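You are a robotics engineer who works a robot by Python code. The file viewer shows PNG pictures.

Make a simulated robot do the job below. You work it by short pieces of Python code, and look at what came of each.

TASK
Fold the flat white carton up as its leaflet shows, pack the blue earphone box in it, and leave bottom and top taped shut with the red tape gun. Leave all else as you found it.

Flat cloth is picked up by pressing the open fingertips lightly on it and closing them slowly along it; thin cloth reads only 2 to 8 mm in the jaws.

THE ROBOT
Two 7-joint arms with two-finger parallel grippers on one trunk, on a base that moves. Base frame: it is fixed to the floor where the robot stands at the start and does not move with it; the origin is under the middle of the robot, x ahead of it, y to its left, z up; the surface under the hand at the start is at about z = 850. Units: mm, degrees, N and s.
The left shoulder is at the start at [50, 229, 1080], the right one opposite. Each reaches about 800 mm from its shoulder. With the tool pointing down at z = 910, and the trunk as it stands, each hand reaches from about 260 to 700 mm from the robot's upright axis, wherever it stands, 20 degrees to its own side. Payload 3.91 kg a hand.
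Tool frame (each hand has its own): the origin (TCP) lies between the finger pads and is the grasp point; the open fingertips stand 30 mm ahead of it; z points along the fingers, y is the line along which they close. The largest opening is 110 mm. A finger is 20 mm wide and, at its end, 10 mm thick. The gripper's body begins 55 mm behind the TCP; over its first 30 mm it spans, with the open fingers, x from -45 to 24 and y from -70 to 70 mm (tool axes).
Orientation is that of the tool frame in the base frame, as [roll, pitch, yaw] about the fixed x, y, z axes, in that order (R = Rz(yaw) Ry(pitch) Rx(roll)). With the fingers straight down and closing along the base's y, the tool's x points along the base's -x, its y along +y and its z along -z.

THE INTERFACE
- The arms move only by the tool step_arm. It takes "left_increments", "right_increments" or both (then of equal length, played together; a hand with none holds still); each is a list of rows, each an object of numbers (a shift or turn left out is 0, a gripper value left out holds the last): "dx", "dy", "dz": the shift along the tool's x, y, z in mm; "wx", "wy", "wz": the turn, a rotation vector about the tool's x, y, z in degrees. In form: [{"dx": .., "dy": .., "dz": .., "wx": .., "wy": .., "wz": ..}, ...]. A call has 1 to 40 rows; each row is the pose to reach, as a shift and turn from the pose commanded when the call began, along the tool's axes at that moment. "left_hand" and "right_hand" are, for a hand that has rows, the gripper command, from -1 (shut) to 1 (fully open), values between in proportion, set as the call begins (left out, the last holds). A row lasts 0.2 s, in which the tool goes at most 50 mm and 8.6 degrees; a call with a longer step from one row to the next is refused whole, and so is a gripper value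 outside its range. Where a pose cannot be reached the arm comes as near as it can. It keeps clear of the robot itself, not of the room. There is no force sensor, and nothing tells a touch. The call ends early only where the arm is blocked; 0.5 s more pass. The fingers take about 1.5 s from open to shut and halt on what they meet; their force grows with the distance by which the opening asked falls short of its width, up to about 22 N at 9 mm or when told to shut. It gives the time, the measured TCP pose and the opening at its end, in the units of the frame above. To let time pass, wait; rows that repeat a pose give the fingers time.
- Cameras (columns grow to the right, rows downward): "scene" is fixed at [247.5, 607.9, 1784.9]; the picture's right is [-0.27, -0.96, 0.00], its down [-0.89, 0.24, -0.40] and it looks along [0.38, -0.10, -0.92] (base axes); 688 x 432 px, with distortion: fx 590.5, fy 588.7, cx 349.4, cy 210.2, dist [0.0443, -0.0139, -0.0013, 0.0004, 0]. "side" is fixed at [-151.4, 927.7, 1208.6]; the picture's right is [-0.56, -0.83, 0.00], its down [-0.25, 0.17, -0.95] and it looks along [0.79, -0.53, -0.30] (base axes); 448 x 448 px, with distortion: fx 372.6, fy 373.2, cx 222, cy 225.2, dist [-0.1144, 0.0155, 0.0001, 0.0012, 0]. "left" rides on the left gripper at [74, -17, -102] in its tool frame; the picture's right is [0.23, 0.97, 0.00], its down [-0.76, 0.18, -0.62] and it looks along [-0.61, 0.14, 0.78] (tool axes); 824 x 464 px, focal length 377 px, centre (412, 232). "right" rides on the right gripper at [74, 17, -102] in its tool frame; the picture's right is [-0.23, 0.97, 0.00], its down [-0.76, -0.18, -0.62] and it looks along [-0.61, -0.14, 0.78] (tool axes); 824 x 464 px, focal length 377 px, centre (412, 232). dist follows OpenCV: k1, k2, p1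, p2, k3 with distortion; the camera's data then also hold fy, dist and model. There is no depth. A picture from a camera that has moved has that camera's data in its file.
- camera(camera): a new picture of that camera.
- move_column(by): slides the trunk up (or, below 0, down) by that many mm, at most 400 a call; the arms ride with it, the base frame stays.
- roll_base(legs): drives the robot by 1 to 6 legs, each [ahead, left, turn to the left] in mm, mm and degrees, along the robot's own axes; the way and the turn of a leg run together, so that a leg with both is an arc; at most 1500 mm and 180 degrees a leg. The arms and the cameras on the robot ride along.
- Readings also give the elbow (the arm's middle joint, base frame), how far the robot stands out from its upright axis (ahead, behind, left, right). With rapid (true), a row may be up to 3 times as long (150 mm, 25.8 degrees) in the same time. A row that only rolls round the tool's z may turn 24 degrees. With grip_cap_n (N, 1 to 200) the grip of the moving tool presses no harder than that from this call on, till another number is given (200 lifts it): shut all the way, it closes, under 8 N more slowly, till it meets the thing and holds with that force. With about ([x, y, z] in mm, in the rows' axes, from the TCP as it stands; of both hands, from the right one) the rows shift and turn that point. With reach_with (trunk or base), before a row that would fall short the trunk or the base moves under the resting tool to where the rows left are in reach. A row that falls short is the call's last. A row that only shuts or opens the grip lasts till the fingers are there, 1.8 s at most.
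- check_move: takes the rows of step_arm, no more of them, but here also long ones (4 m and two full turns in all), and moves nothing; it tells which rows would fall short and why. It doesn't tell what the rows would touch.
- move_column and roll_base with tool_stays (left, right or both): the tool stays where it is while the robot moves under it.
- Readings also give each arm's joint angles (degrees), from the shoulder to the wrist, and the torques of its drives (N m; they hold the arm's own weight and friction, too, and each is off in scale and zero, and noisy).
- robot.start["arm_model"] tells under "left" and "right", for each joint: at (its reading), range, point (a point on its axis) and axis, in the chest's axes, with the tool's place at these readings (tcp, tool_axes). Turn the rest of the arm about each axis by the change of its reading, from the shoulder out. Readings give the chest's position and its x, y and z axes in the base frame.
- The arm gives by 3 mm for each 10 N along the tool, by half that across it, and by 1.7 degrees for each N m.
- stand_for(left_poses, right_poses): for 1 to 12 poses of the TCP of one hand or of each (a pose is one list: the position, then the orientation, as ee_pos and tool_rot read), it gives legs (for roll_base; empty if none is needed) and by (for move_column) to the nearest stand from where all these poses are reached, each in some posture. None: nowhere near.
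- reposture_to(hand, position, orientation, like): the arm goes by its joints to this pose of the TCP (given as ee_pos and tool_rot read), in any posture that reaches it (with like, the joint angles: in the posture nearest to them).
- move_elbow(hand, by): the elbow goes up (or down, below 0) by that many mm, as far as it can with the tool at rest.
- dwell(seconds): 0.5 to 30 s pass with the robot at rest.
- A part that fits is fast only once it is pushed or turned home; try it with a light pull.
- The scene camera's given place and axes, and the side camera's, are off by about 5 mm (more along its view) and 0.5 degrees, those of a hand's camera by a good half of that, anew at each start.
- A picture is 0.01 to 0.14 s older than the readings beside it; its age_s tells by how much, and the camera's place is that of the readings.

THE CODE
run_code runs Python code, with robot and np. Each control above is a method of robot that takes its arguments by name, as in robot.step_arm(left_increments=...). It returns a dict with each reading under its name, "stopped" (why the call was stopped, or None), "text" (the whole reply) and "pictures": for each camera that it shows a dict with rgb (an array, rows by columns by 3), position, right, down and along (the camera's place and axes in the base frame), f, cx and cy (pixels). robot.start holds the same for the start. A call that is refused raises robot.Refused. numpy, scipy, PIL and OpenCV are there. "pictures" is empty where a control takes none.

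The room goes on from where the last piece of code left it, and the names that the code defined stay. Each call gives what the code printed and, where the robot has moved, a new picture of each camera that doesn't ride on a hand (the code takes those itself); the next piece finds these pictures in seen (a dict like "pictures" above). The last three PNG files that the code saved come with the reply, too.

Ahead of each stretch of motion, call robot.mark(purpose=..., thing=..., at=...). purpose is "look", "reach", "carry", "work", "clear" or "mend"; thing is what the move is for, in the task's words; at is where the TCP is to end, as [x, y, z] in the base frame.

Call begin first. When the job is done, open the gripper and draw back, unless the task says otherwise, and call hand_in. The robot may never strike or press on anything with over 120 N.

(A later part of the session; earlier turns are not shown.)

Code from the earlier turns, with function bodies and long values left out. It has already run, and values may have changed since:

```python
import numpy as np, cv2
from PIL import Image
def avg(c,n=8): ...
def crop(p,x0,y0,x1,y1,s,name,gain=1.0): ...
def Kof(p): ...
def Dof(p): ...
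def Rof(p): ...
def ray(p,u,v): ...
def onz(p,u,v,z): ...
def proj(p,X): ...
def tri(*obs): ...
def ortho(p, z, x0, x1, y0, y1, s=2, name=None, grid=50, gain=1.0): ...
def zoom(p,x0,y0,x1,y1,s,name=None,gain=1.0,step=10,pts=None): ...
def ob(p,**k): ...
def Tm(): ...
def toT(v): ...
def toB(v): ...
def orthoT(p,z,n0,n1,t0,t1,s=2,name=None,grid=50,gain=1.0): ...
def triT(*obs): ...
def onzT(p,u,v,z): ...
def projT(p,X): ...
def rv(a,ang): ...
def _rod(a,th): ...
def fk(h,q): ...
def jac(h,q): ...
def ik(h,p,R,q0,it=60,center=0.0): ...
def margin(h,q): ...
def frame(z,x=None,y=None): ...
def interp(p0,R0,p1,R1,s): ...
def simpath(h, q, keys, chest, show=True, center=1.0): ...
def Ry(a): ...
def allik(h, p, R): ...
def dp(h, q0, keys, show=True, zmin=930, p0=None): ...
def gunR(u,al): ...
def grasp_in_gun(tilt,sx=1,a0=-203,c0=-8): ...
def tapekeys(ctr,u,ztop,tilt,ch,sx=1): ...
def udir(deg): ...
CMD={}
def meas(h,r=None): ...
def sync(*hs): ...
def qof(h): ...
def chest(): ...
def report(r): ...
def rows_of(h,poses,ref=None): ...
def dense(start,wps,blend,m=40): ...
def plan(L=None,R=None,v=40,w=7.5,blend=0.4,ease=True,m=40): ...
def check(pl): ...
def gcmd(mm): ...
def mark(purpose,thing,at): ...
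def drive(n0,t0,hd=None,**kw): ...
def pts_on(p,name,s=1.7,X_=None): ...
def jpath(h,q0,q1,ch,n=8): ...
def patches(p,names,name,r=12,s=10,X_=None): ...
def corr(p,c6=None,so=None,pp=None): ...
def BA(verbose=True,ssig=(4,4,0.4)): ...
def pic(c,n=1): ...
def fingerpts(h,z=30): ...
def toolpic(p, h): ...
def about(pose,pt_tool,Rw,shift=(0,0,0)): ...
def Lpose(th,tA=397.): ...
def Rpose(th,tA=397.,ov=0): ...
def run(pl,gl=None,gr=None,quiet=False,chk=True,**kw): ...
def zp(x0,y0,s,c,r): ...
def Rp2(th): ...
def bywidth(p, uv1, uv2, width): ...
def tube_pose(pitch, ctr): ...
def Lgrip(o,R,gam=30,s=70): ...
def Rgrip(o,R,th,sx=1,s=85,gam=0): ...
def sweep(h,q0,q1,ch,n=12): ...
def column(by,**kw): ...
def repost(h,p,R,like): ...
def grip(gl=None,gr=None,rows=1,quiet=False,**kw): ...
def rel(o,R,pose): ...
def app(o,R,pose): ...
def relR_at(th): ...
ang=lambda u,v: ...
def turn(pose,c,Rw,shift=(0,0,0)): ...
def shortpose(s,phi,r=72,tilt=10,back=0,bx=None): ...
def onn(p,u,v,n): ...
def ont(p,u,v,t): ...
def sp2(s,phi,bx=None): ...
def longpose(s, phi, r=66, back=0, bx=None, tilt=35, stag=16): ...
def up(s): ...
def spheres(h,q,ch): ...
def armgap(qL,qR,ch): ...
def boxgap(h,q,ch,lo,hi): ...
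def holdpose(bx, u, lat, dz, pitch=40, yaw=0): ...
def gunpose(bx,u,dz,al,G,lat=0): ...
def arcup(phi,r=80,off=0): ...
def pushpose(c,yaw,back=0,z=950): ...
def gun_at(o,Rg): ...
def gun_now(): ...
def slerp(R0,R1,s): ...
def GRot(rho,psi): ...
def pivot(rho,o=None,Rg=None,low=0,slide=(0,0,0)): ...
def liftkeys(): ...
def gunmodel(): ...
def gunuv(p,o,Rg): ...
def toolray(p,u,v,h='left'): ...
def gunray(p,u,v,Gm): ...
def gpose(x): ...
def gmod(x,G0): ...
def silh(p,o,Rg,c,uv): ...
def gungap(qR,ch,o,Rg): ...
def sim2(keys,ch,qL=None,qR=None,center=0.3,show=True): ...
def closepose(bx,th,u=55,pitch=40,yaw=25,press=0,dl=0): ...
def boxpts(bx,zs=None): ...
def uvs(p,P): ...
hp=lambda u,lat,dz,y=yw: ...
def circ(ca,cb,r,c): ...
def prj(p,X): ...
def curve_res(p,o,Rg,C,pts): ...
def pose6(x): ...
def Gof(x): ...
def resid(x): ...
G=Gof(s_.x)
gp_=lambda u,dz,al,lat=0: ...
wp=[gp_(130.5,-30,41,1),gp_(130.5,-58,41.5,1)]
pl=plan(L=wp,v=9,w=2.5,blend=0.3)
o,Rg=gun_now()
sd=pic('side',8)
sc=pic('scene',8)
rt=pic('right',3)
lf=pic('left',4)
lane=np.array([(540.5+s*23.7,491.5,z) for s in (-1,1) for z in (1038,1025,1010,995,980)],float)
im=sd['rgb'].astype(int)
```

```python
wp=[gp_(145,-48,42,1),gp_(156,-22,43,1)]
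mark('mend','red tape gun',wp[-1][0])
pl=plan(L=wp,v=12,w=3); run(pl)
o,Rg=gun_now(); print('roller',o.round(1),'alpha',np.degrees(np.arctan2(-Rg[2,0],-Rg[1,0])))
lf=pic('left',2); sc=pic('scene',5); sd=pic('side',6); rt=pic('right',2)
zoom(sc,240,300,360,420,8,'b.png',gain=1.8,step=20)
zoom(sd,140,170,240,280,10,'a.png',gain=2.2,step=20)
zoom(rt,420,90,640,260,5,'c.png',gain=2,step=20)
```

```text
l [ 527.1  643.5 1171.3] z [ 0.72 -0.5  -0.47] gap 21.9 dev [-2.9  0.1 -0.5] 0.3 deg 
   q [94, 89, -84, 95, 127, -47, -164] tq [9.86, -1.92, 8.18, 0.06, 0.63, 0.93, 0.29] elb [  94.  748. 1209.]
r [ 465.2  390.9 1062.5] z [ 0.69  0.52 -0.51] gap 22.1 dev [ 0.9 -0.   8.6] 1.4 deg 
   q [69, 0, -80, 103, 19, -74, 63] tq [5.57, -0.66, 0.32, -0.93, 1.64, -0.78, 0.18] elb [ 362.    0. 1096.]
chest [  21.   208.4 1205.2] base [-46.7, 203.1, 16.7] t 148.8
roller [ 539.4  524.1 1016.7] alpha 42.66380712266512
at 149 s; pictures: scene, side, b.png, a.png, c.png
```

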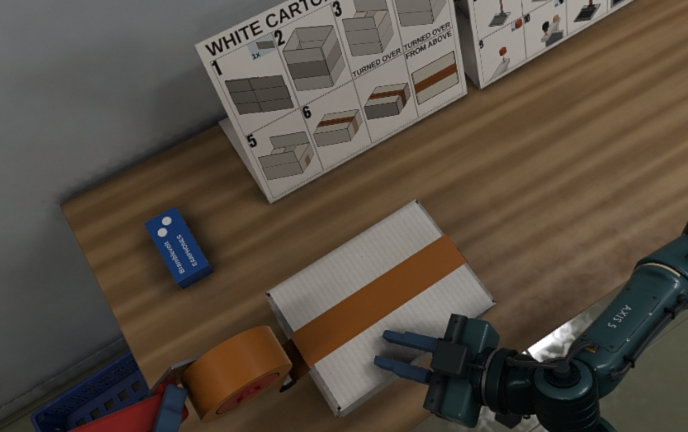

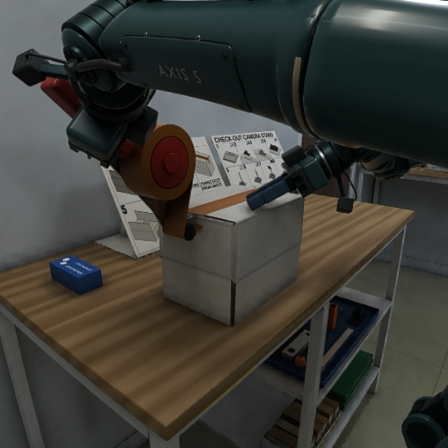

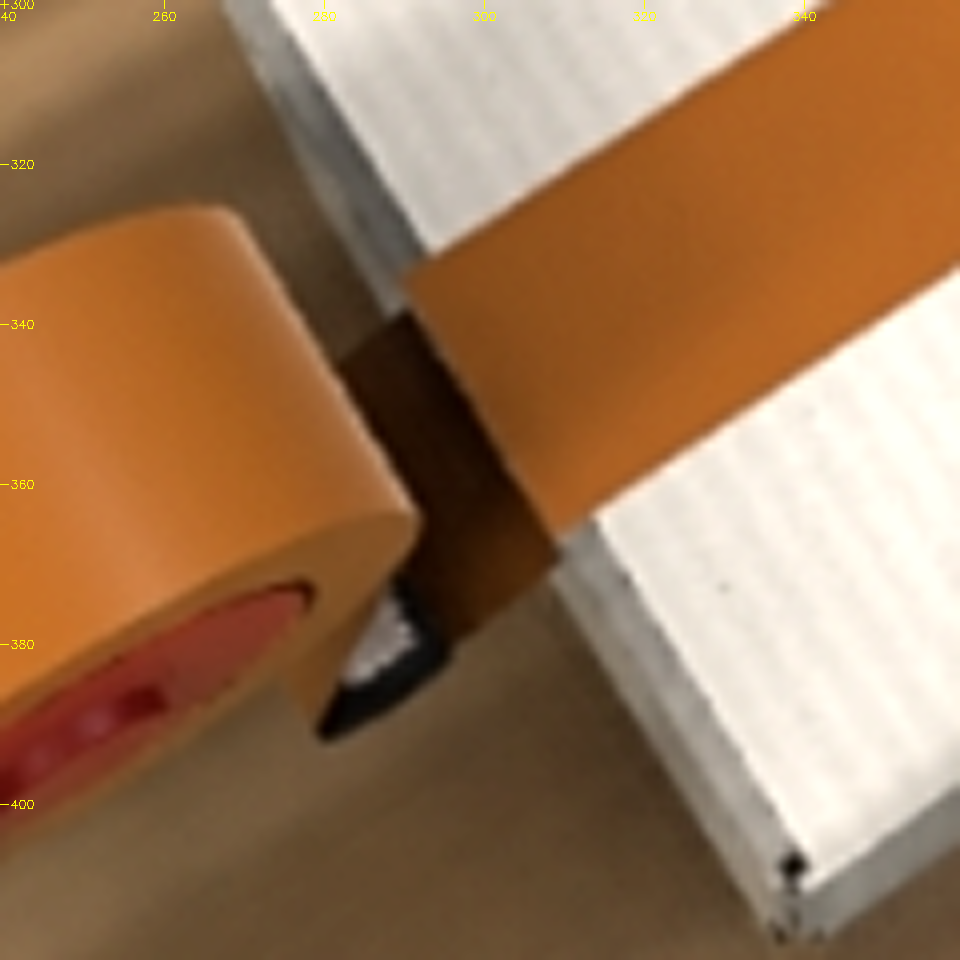

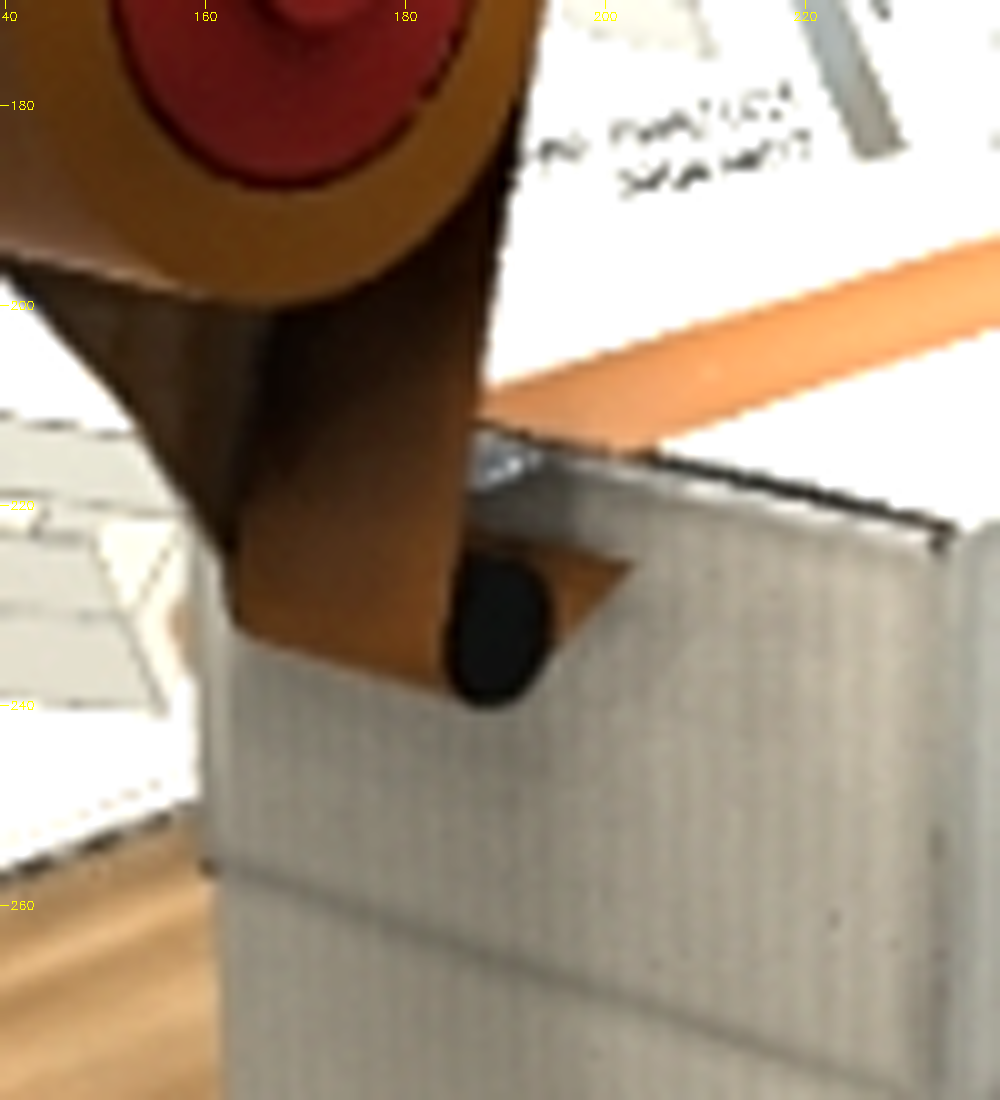

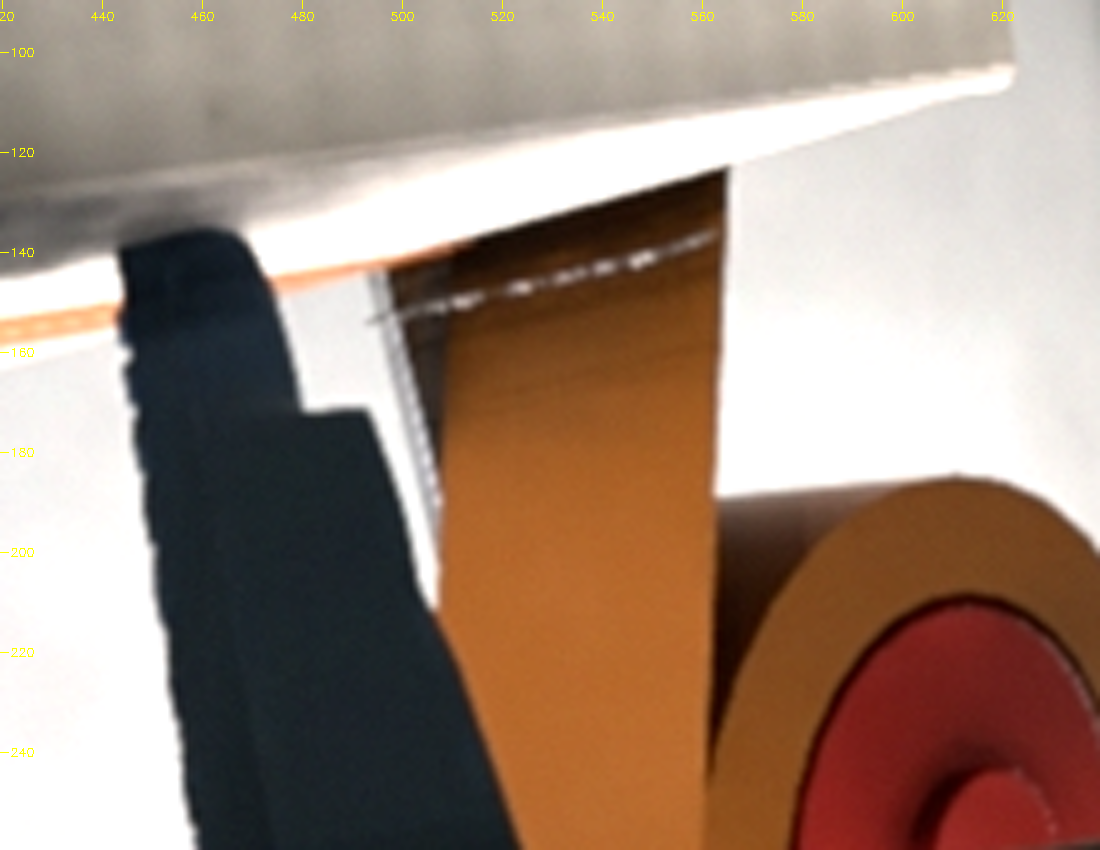

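```python
A=triT((sd,203,226),(sc,309.3,369)); print(A)
print('side on wall',ont(sd,203,226,491.4).round(1),' upper edge',ont(sd,187,223,491.4).round(1))
print('side on n=516',onn(sd,203,226,516).round(1),onn(sd,194,235.5,516).round(1))
print('scene far corner',onzT(sc,290.5,338.3,1016).round(1),'near',onzT(sc,309.3,369,1016).round(1),onzT(sc,296,380.5,1006).round(1))
```

```text
(array([ 515.9,  492. , 1016.5]), [0.7, 0.7])
side on wall [ 515.4  491.4 1016.4]  upper edge [ 551.9  491.4 1014.3]
side on n=516 [ 516.   490.7 1016.1] [ 516.   513.  1005.5]
scene far corner [ 562.5  492.8 1016. ] near [ 516.5  492.4 1016. ] [ 514.9  513.7 1006. ]
at 149 s; pictures: none, as the robot has not moved
```

```python
wp=[gp_(150,14,50,1.5),gp_(118,25,62,1.5),gp_(86,19,73,1.5),gp_(80,8.5,75,1.5)]
mark('mend','red tape gun',wp[-1][0])
pl=plan(L=wp,v=22,w=5); run(pl,quiet=True)
o,Rg=gun_now(); print('roller',o.round(1))
wp=[gp_(100,8.5,72,1.5),gp_(117,8.5,66,1.5),gp_(122,8.3,56,1.5),gp_(126,6.0,45,1.5)]
mark('work','red tape gun',gp_(127,-56,40)[0])
pl=plan(L=wp,v=16,w=4.5); run(pl)
o,Rg=gun_now(); print('roller',o.round(1),'alpha',np.degrees(np.arctan2(-Rg[2,0],-Rg[1,0])))
lf=pic('left',2); sc=pic('scene',4); sd=pic('side',4); rt=pic('right',2)
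zoom(lf,200,40,520,290,4,'b.png',gain=1.3,step=20,pts=gunuv(lf,o,Rg))
zoom(sd,150,160,250,260,10,'a.png',gain=2.0,step=20)
zoom(rt,420,90,640,260,5,'c.png',gain=2,step=20)
```

```text
roller [ 542.7  448.  1047.3]
l [ 529.8  606.4 1205.8] z [ 0.72 -0.48 -0.5 ] gap 21.9 dev [-1.2 -1.5  2. ] 0.6 deg 
   q [95, 87, -78, 100, 116, -50, -151] tq [10.39, -1.59, 8.14, 0.06, 0.47, 1.13, 0.26] elb [ 108.  746. 1208.]
r [ 465.1  390.8 1062.5] z [ 0.69  0.52 -0.51] gap 22.1 dev [ 0.7 -0.1  8.6] 1.4 deg 
   q [69, 0, -80, 103, 19, -74, 63] tq [5.12, -0.83, 0.3, -1.15, 1.46, -0.81, 0.22] elb [ 3.620e+02 -1.000e+00  1.094e+03]
chest [  21.   209.7 1203.5] base [-46.7, 203.1, 16.7] t 154.7
roller [ 542.8  495.2 1045.3] alpha 45.60840308047089
at 155 s; pictures: scene, side, b.png, a.png, c.png
```

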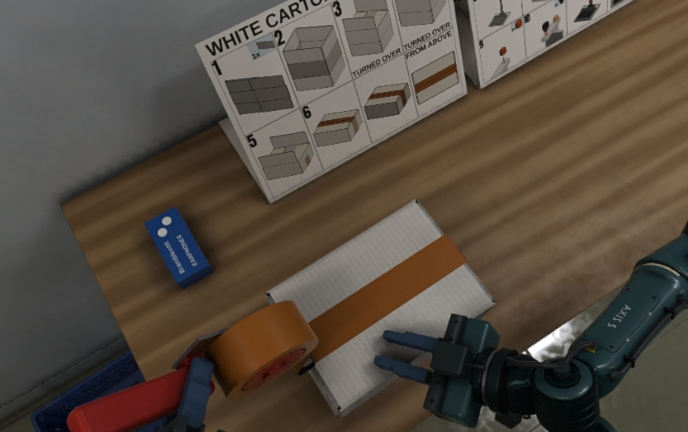

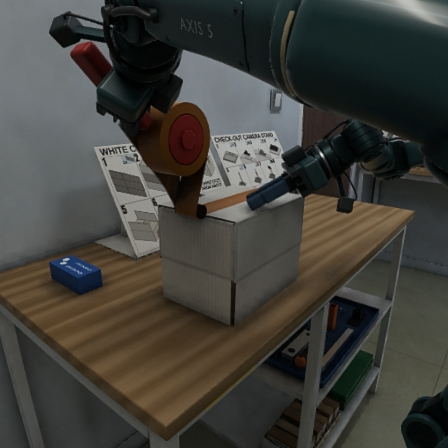

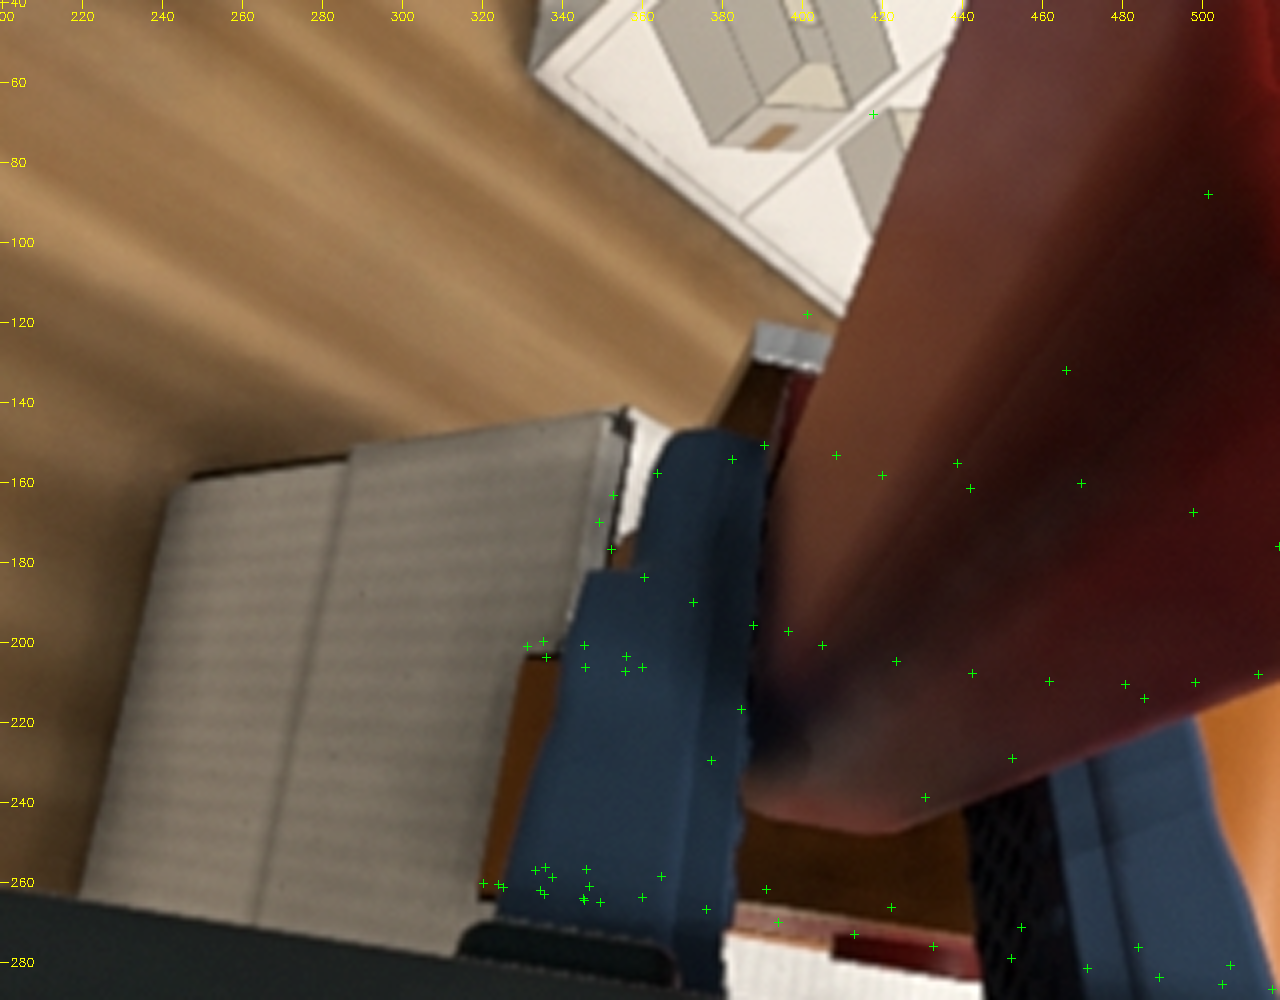

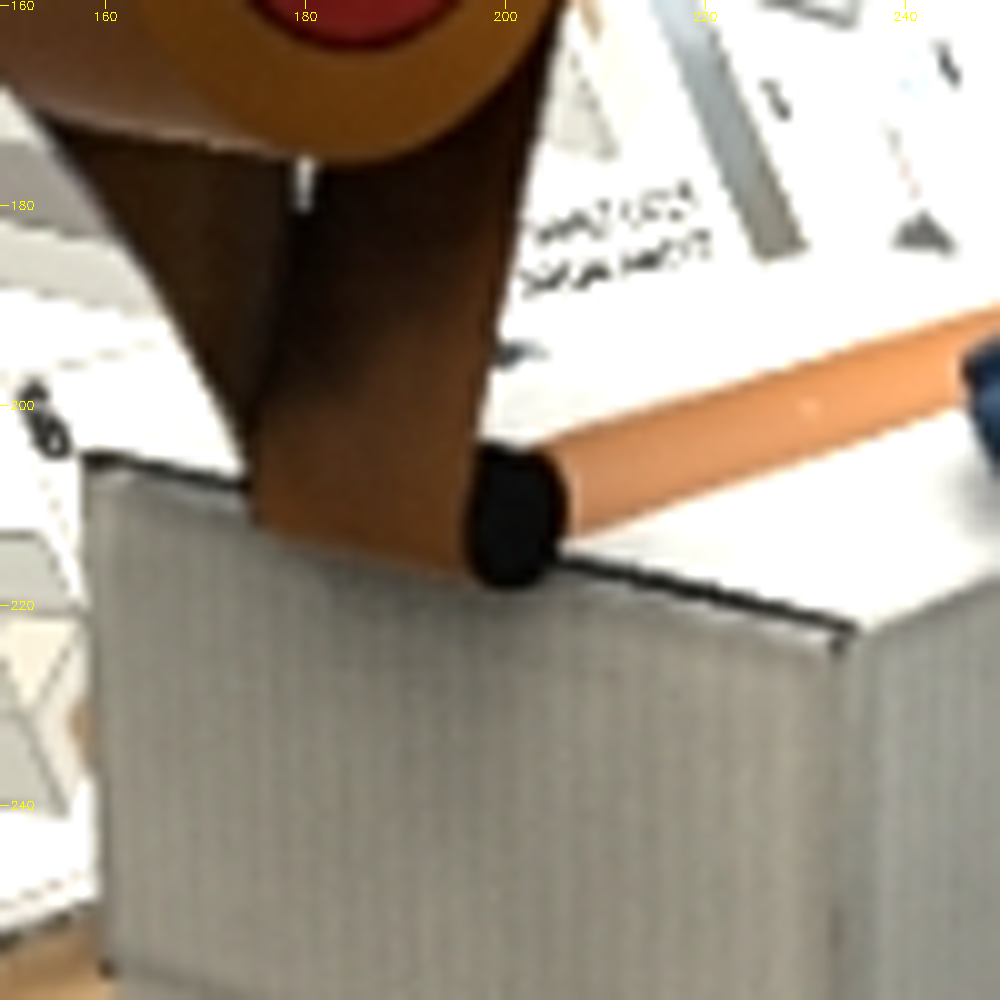

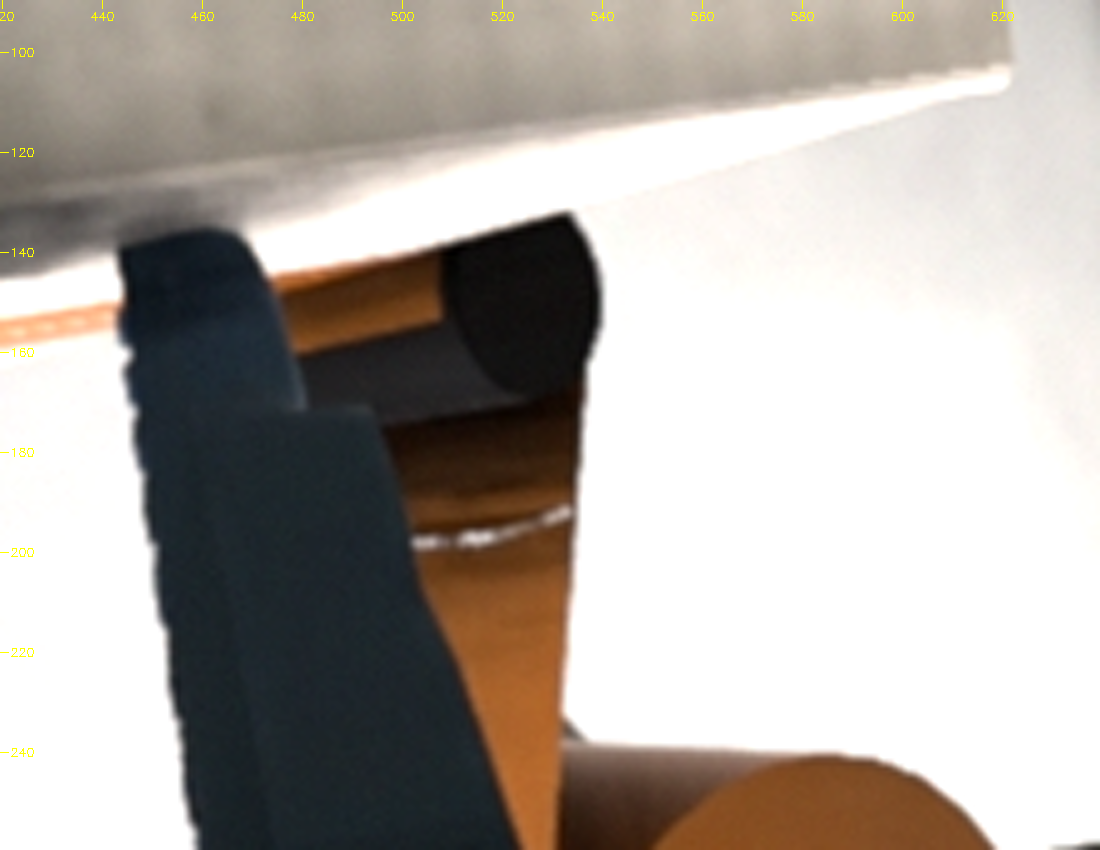

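```python
print(triT((rt,524,149.5),(sd,201,211)))
o,Rg=gun_now(); print('model near end',(o+Rg@[0,0,-26]).round(1))
print('cmd roller',(CMD['left'][0]-CMD['left'][1]@G[1].T@G[0]).round(1))
print('top edge by right cam',ont(rt,540,130.5,485.5),ont(rt,600,114,485.5),' corner',triT((rt,621,106),(sd,235,222.5)))
print('tape corner side', onn(sd,201,214.7,516.3))
zoom(sc,270,330,350,410,12,'a.png',gain=2,step=10)
```

```text
(array([ 514.9,  496.7, 1044.4]), [1.1, 1.1])
model near end [ 516.8  494.8 1045.3]
cmd roller [ 543.5  495.  1044.5]
top edge by right cam [ 492.8  485.5 1038.6] [ 460.6  485.5 1038.7]  corner (array([ 452.4,  488.5, 1036.1]), [1.7, 1.7])
tape corner side [ 516.3  495.  1036.5]
at 155 s; pictures: a.png
```

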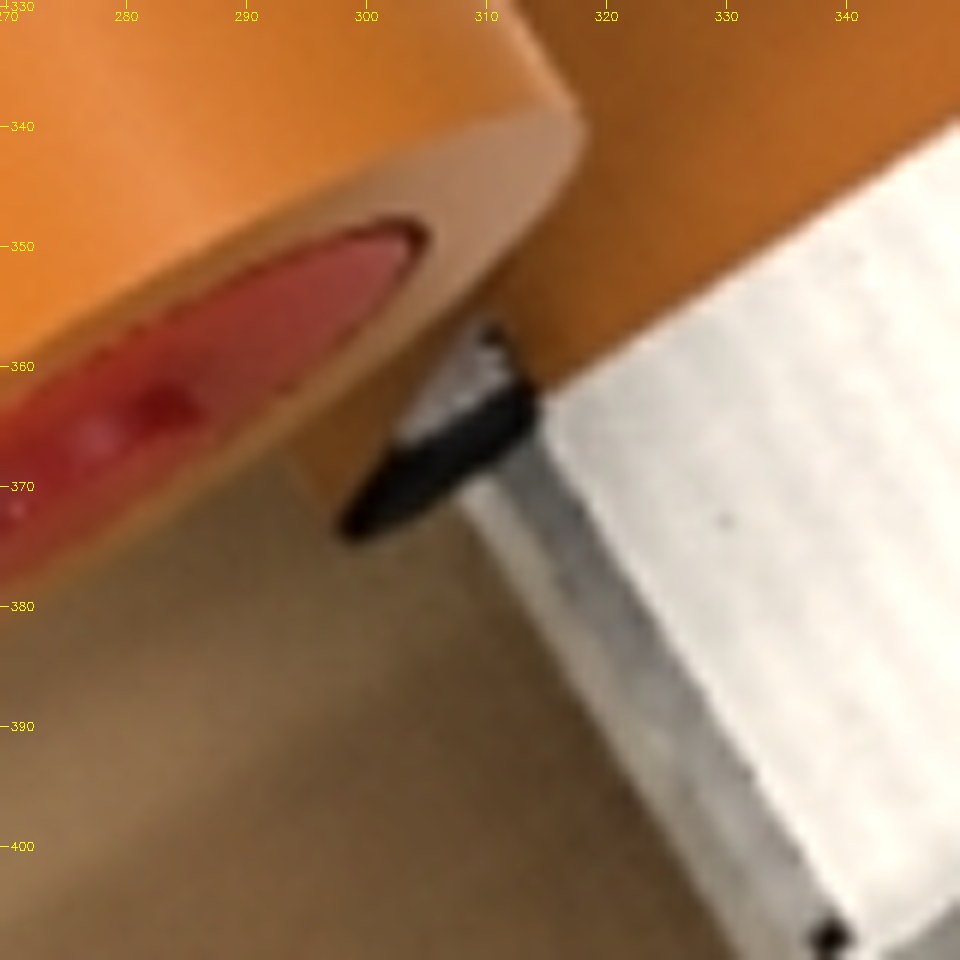

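```python
wp=[gp_(130,1,42,1.5),gp_(132,-6,40.5,1.5)]
pl=plan(L=wp,v=7,w=3); run(pl,quiet=True)
sd=pic('side',4); zoom(sd,165,185,235,255,12,'a.png',gain=2.2,step=10)
pl=plan(L=[gp_(129,-8,40,1.5),gp_(125.5,-8,40,1.5)],v=4,w=3); run(pl)
o,Rg=gun_now(); print('roller',o.round(1),'alpha',np.degrees(np.arctan2(-Rg[2,0],-Rg[1,0])))
lf=pic('left',2); sc=pic('scene',4); sd=pic('side',4); rt=pic('right',2)
zoom(sd,165,185,235,255,12,'b.png',gain=2.2,step=10)
zoom(sc,270,330,350,410,12,'c.png',gain=2,step=10)
```

```text
l [ 529.3  624.6 1180. ] z [ 0.73 -0.51 -0.46] gap 22.0 dev [-1.5  3.7  0.6] 1.8 deg 
   q [92, 89, -80, 98, 124, -46, -158] tq [9.01, -2.58, 7.68, 1.46, 1.59, 0.89, 0.81] elb [  98.  746. 1207.]
r [ 465.1  391.1 1062.5] z [ 0.69  0.52 -0.51] gap 22.1 dev [0.7 0.2 8.6] 1.4 deg 
   q [69, 0, -80, 103, 19, -74, 63] tq [5.05, -0.86, 0.26, -0.91, 1.52, -0.77, 0.19] elb [ 3.620e+02 -1.000e+00  1.094e+03]
chest [  20.3  210.  1202.7] base [-46.7, 203.1, 16.7] t 157.5
roller [ 544.2  502.6 1027.7] alpha 41.64575351165959
at 157 s; pictures: scene, side, a.png, b.png, c.png
```

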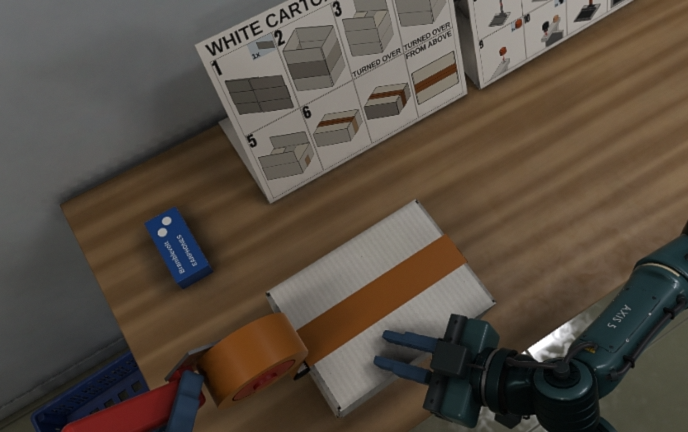

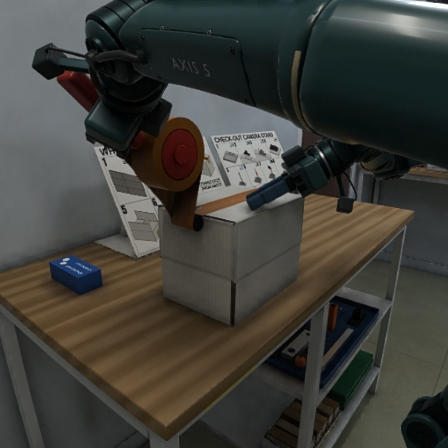

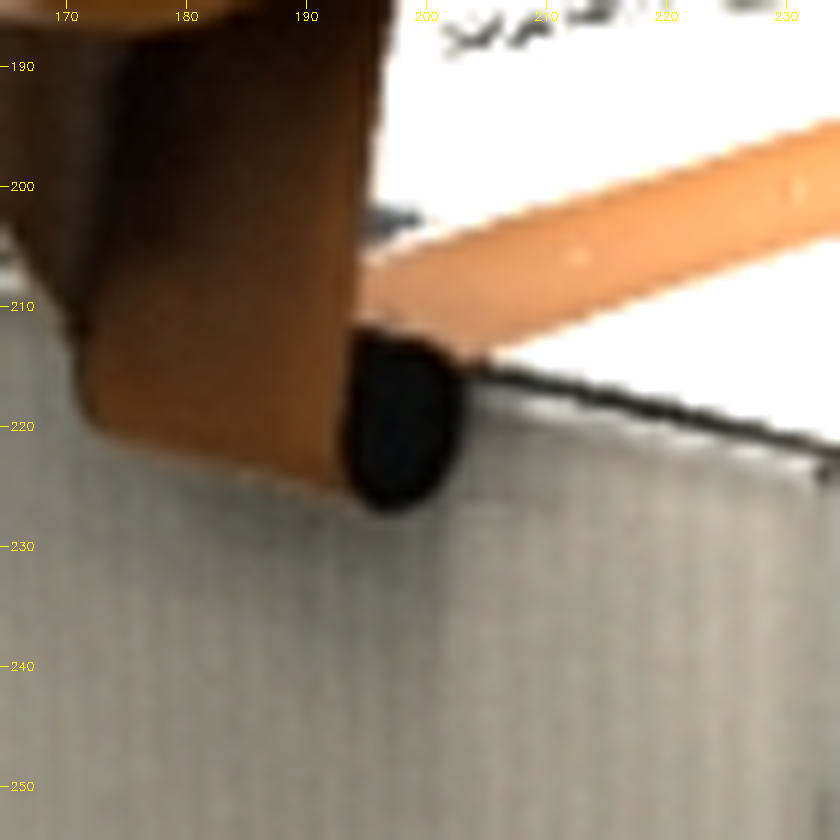

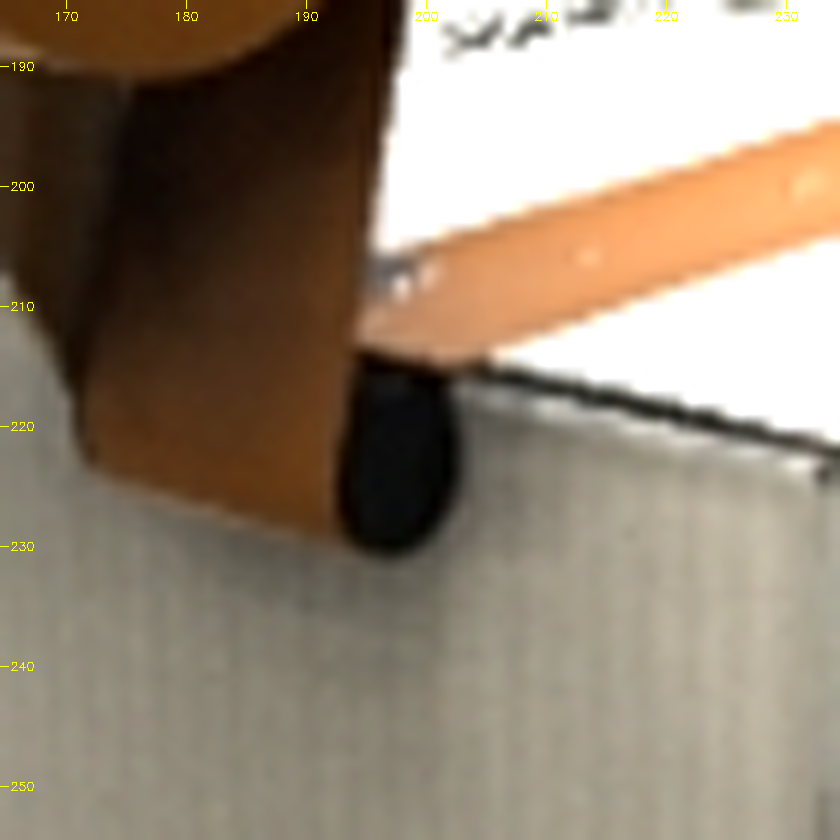

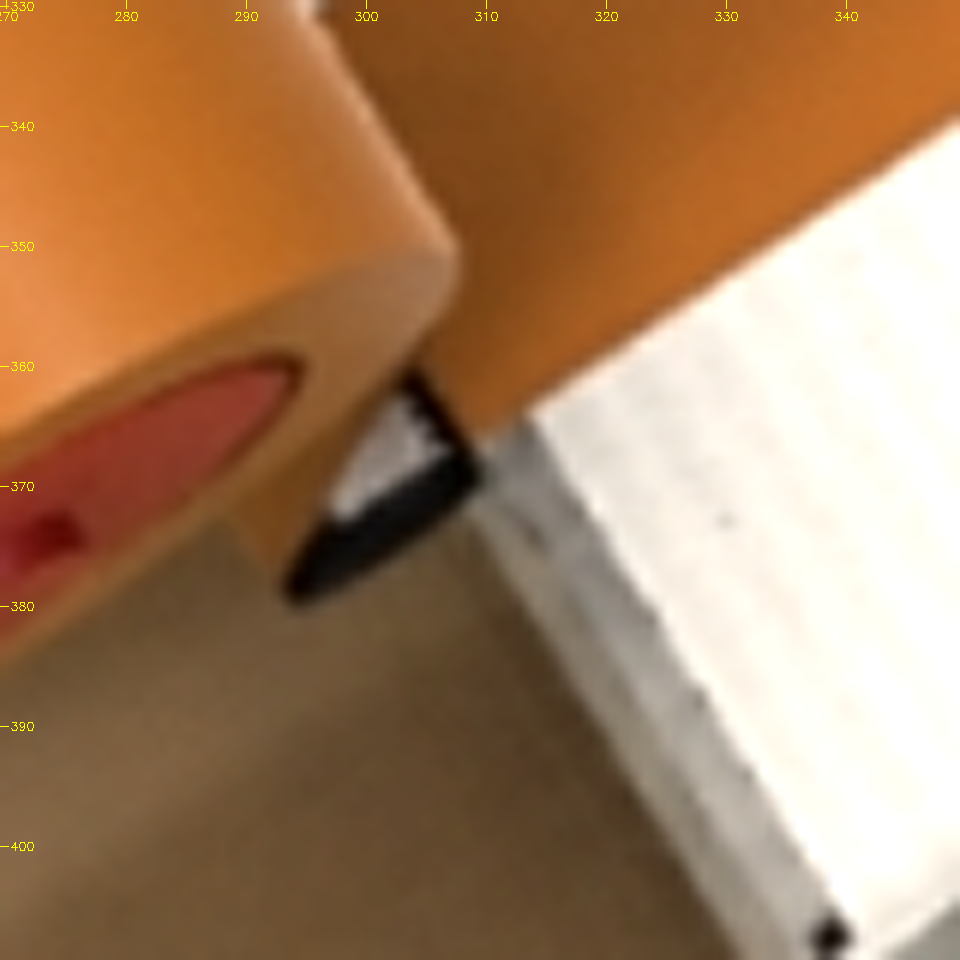

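```python
pl=plan(L=[gp_(125.5,-30,39.5,1),gp_(125,-58,39.5,1)],v=9,w=3); run(pl)
o,Rg=gun_now(); print('roller',o.round(1),'alpha',np.degrees(np.arctan2(-Rg[2,0],-Rg[1,0])))
lf=pic('left',2); sc=pic('scene',4); sd=pic('side',6); rt=pic('right',2)
zoom(sd,165,195,235,270,12,'b.png',gain=2.4,step=10)
zoom(sc,270,330,350,410,12,'c.png',gain=2,step=10)
im=sd['rgb'].astype(int)
for y in (216,219,223,227,230,239,241):
    print(y,[tuple(im[y,x].tolist()) for x in range(196,206)])
```

```text
l [ 530.   624.  1129.4] z [ 0.73 -0.51 -0.45] gap 22.6 dev [-0.3  2.4  1.1] 1.5 deg 
   q [86, 90, -84, 99, 129, -38, -167] tq [8.96, -1.75, 7.93, 1.54, 1.34, 0.69, 0.66] elb [  94.  747. 1210.]
r [ 465.1  391.1 1062.5] z [ 0.69  0.52 -0.51] gap 22.1 dev [0.7 0.2 8.6] 1.4 deg 
   q [69, 0, -80, 103, 19, -74, 63] tq [5.09, -0.86, 0.42, -1.11, 1.51, -0.79, 0.16] elb [ 3.620e+02 -1.000e+00  1.094e+03]
chest [  20.2  209.9 1202.7] base [-46.7, 203.1, 16.7] t 159.4
roller [544.3 500.1 978.7] alpha 40.86781058173029
216 [(13, 5, 0), (15, 7, 2), (17, 8, 2), (18, 8, 3), (12, 3, 0), (13, 4, 0), (24, 16, 12), (38, 32, 27), (36, 31, 27), (26, 23, 19)]
219 [(18, 8, 3), (20, 10, 3), (23, 12, 5), (19, 9, 3), (12, 3, 0), (10, 3, 0), (20, 16, 13), (38, 35, 31), (42, 40, 36), (45, 43, 38)]
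223 [(25, 13, 4), (30, 17, 8), (28, 16, 8), (11, 2, 0), (11, 3, 0), (12, 4, 1), (21, 16, 12), (40, 36, 32), (47, 44, 40), (51, 48, 43)]
227 [(34, 20, 9), (34, 21, 11), (15, 4, 0), (10, 2, 0), (11, 3, 0), (14, 6, 2), (25, 17, 13), (41, 36, 32), (47, 43, 39), (52, 49, 44)]
230 [(40, 25, 14), (27, 15, 6), (11, 3, 0), (9, 3, 0), (10, 3, 0), (14, 6, 2), (24, 17, 13), (40, 35, 30), (46, 43, 38), (50, 47, 41)]
239 [(38, 31, 25), (31, 28, 25), (24, 21, 20), (15, 11, 9), (9, 4, 1), (11, 4, 1), (20, 14, 9), (37, 32, 28), (41, 38, 33), (44, 42, 37)]
241 [(11, 4, 0), (6, 1, 0), (6, 2, 0), (7, 2, 0), (9, 3, 0), (11, 4, 0), (17, 10, 6), (33, 28, 24), (42, 39, 35), (43, 41, 36)]
at 159 s; pictures: scene, side, b.png, c.png
```

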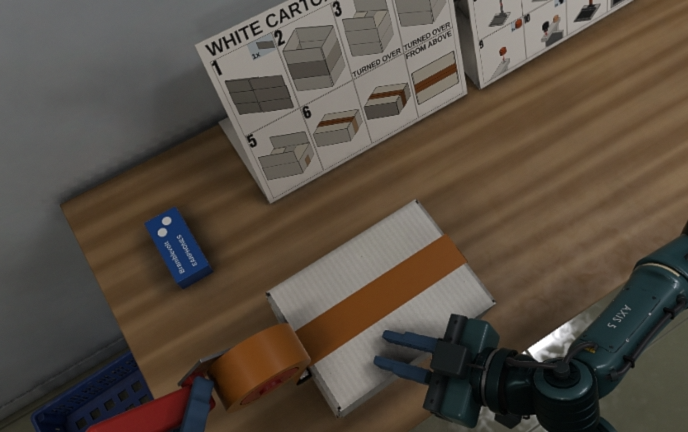

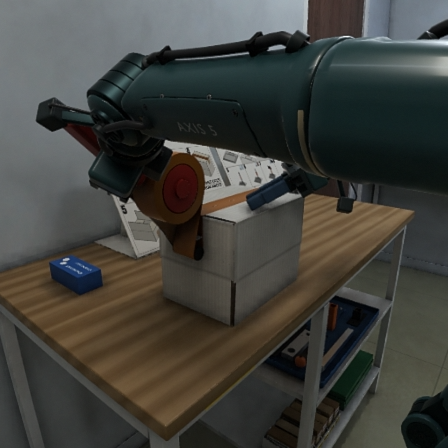

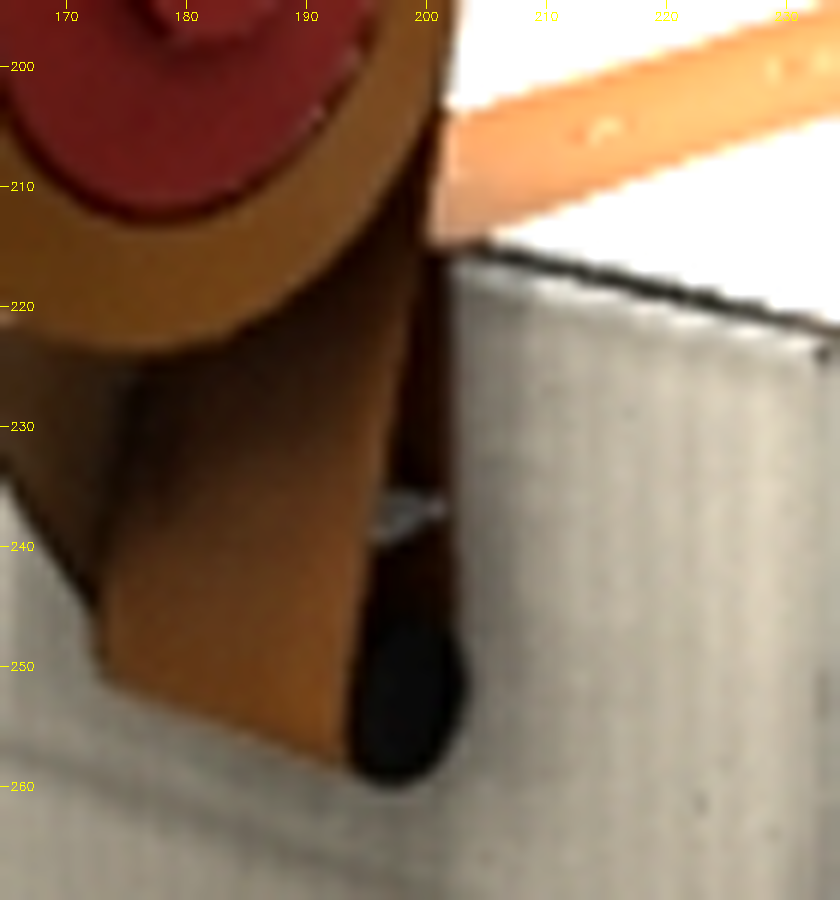

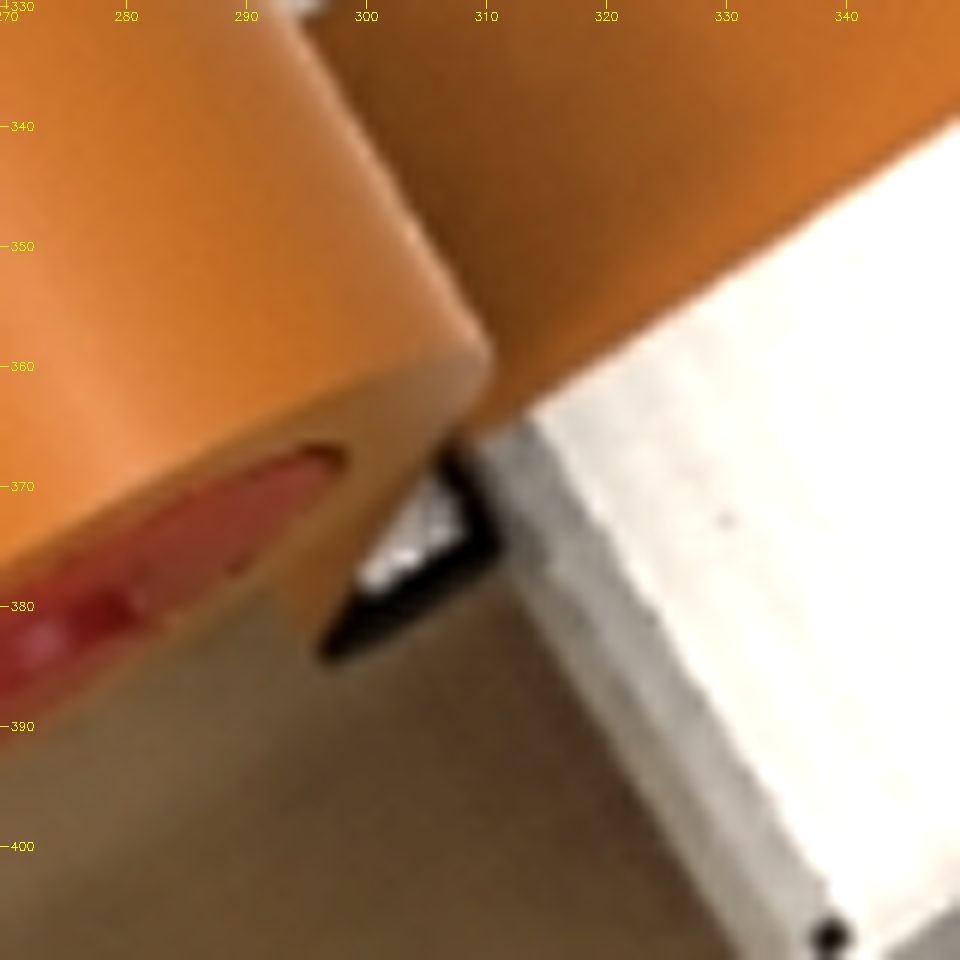

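```python
mark('work','red tape gun',gp_(127,-64,57)[0])
pl=plan(L=[gp_(125,-64,43,1),gp_(126,-64,50,1),gp_(127.5,-64,57,1)],v=12,w=3); run(pl)
o,Rg=gun_now(); print('roller',o.round(1),'alpha',np.degrees(np.arctan2(-Rg[2,0],-Rg[1,0])))
lf=pic('left',2); sc=pic('scene',4); sd=pic('side',6); rt=pic('right',2)
zoom(sd,160,170,250,280,9,'b.png',gain=2.4,step=10)
zoom(lf,200,40,520,290,4,'a.png',gain=1.3,step=20,pts=gunuv(lf,o,Rg))
```

```text
l [ 530.1  576.7 1156.2] z [ 0.73 -0.35 -0.59] gap 22.6 dev [-0.9  2.9  2.3] 1.3 deg 
   q [91, 86, -79, 109, 96, -47, -141] tq [8.1, -3.63, 5.99, 2.73, 1.37, 1.01, 0.76] elb [ 114.  745. 1205.]
r [ 465.6  391.2 1061.8] z [ 0.69  0.52 -0.51] gap 22.1 dev [1.3 0.3 7.9] 1.3 deg 
   q [69, 0, -80, 103, 19, -74, 63] tq [5.1, -0.48, -0.06, -0.74, 1.53, -0.71, 0.14] elb [ 3.620e+02 -1.000e+00  1.094e+03]
chest [  20.   210.3 1202.7] base [-46.7, 203.1, 16.7] t 161.2
roller [544.  503.  975.5] alpha 58.0919404090633
at 161 s; pictures: scene, side, b.png, a.png
```

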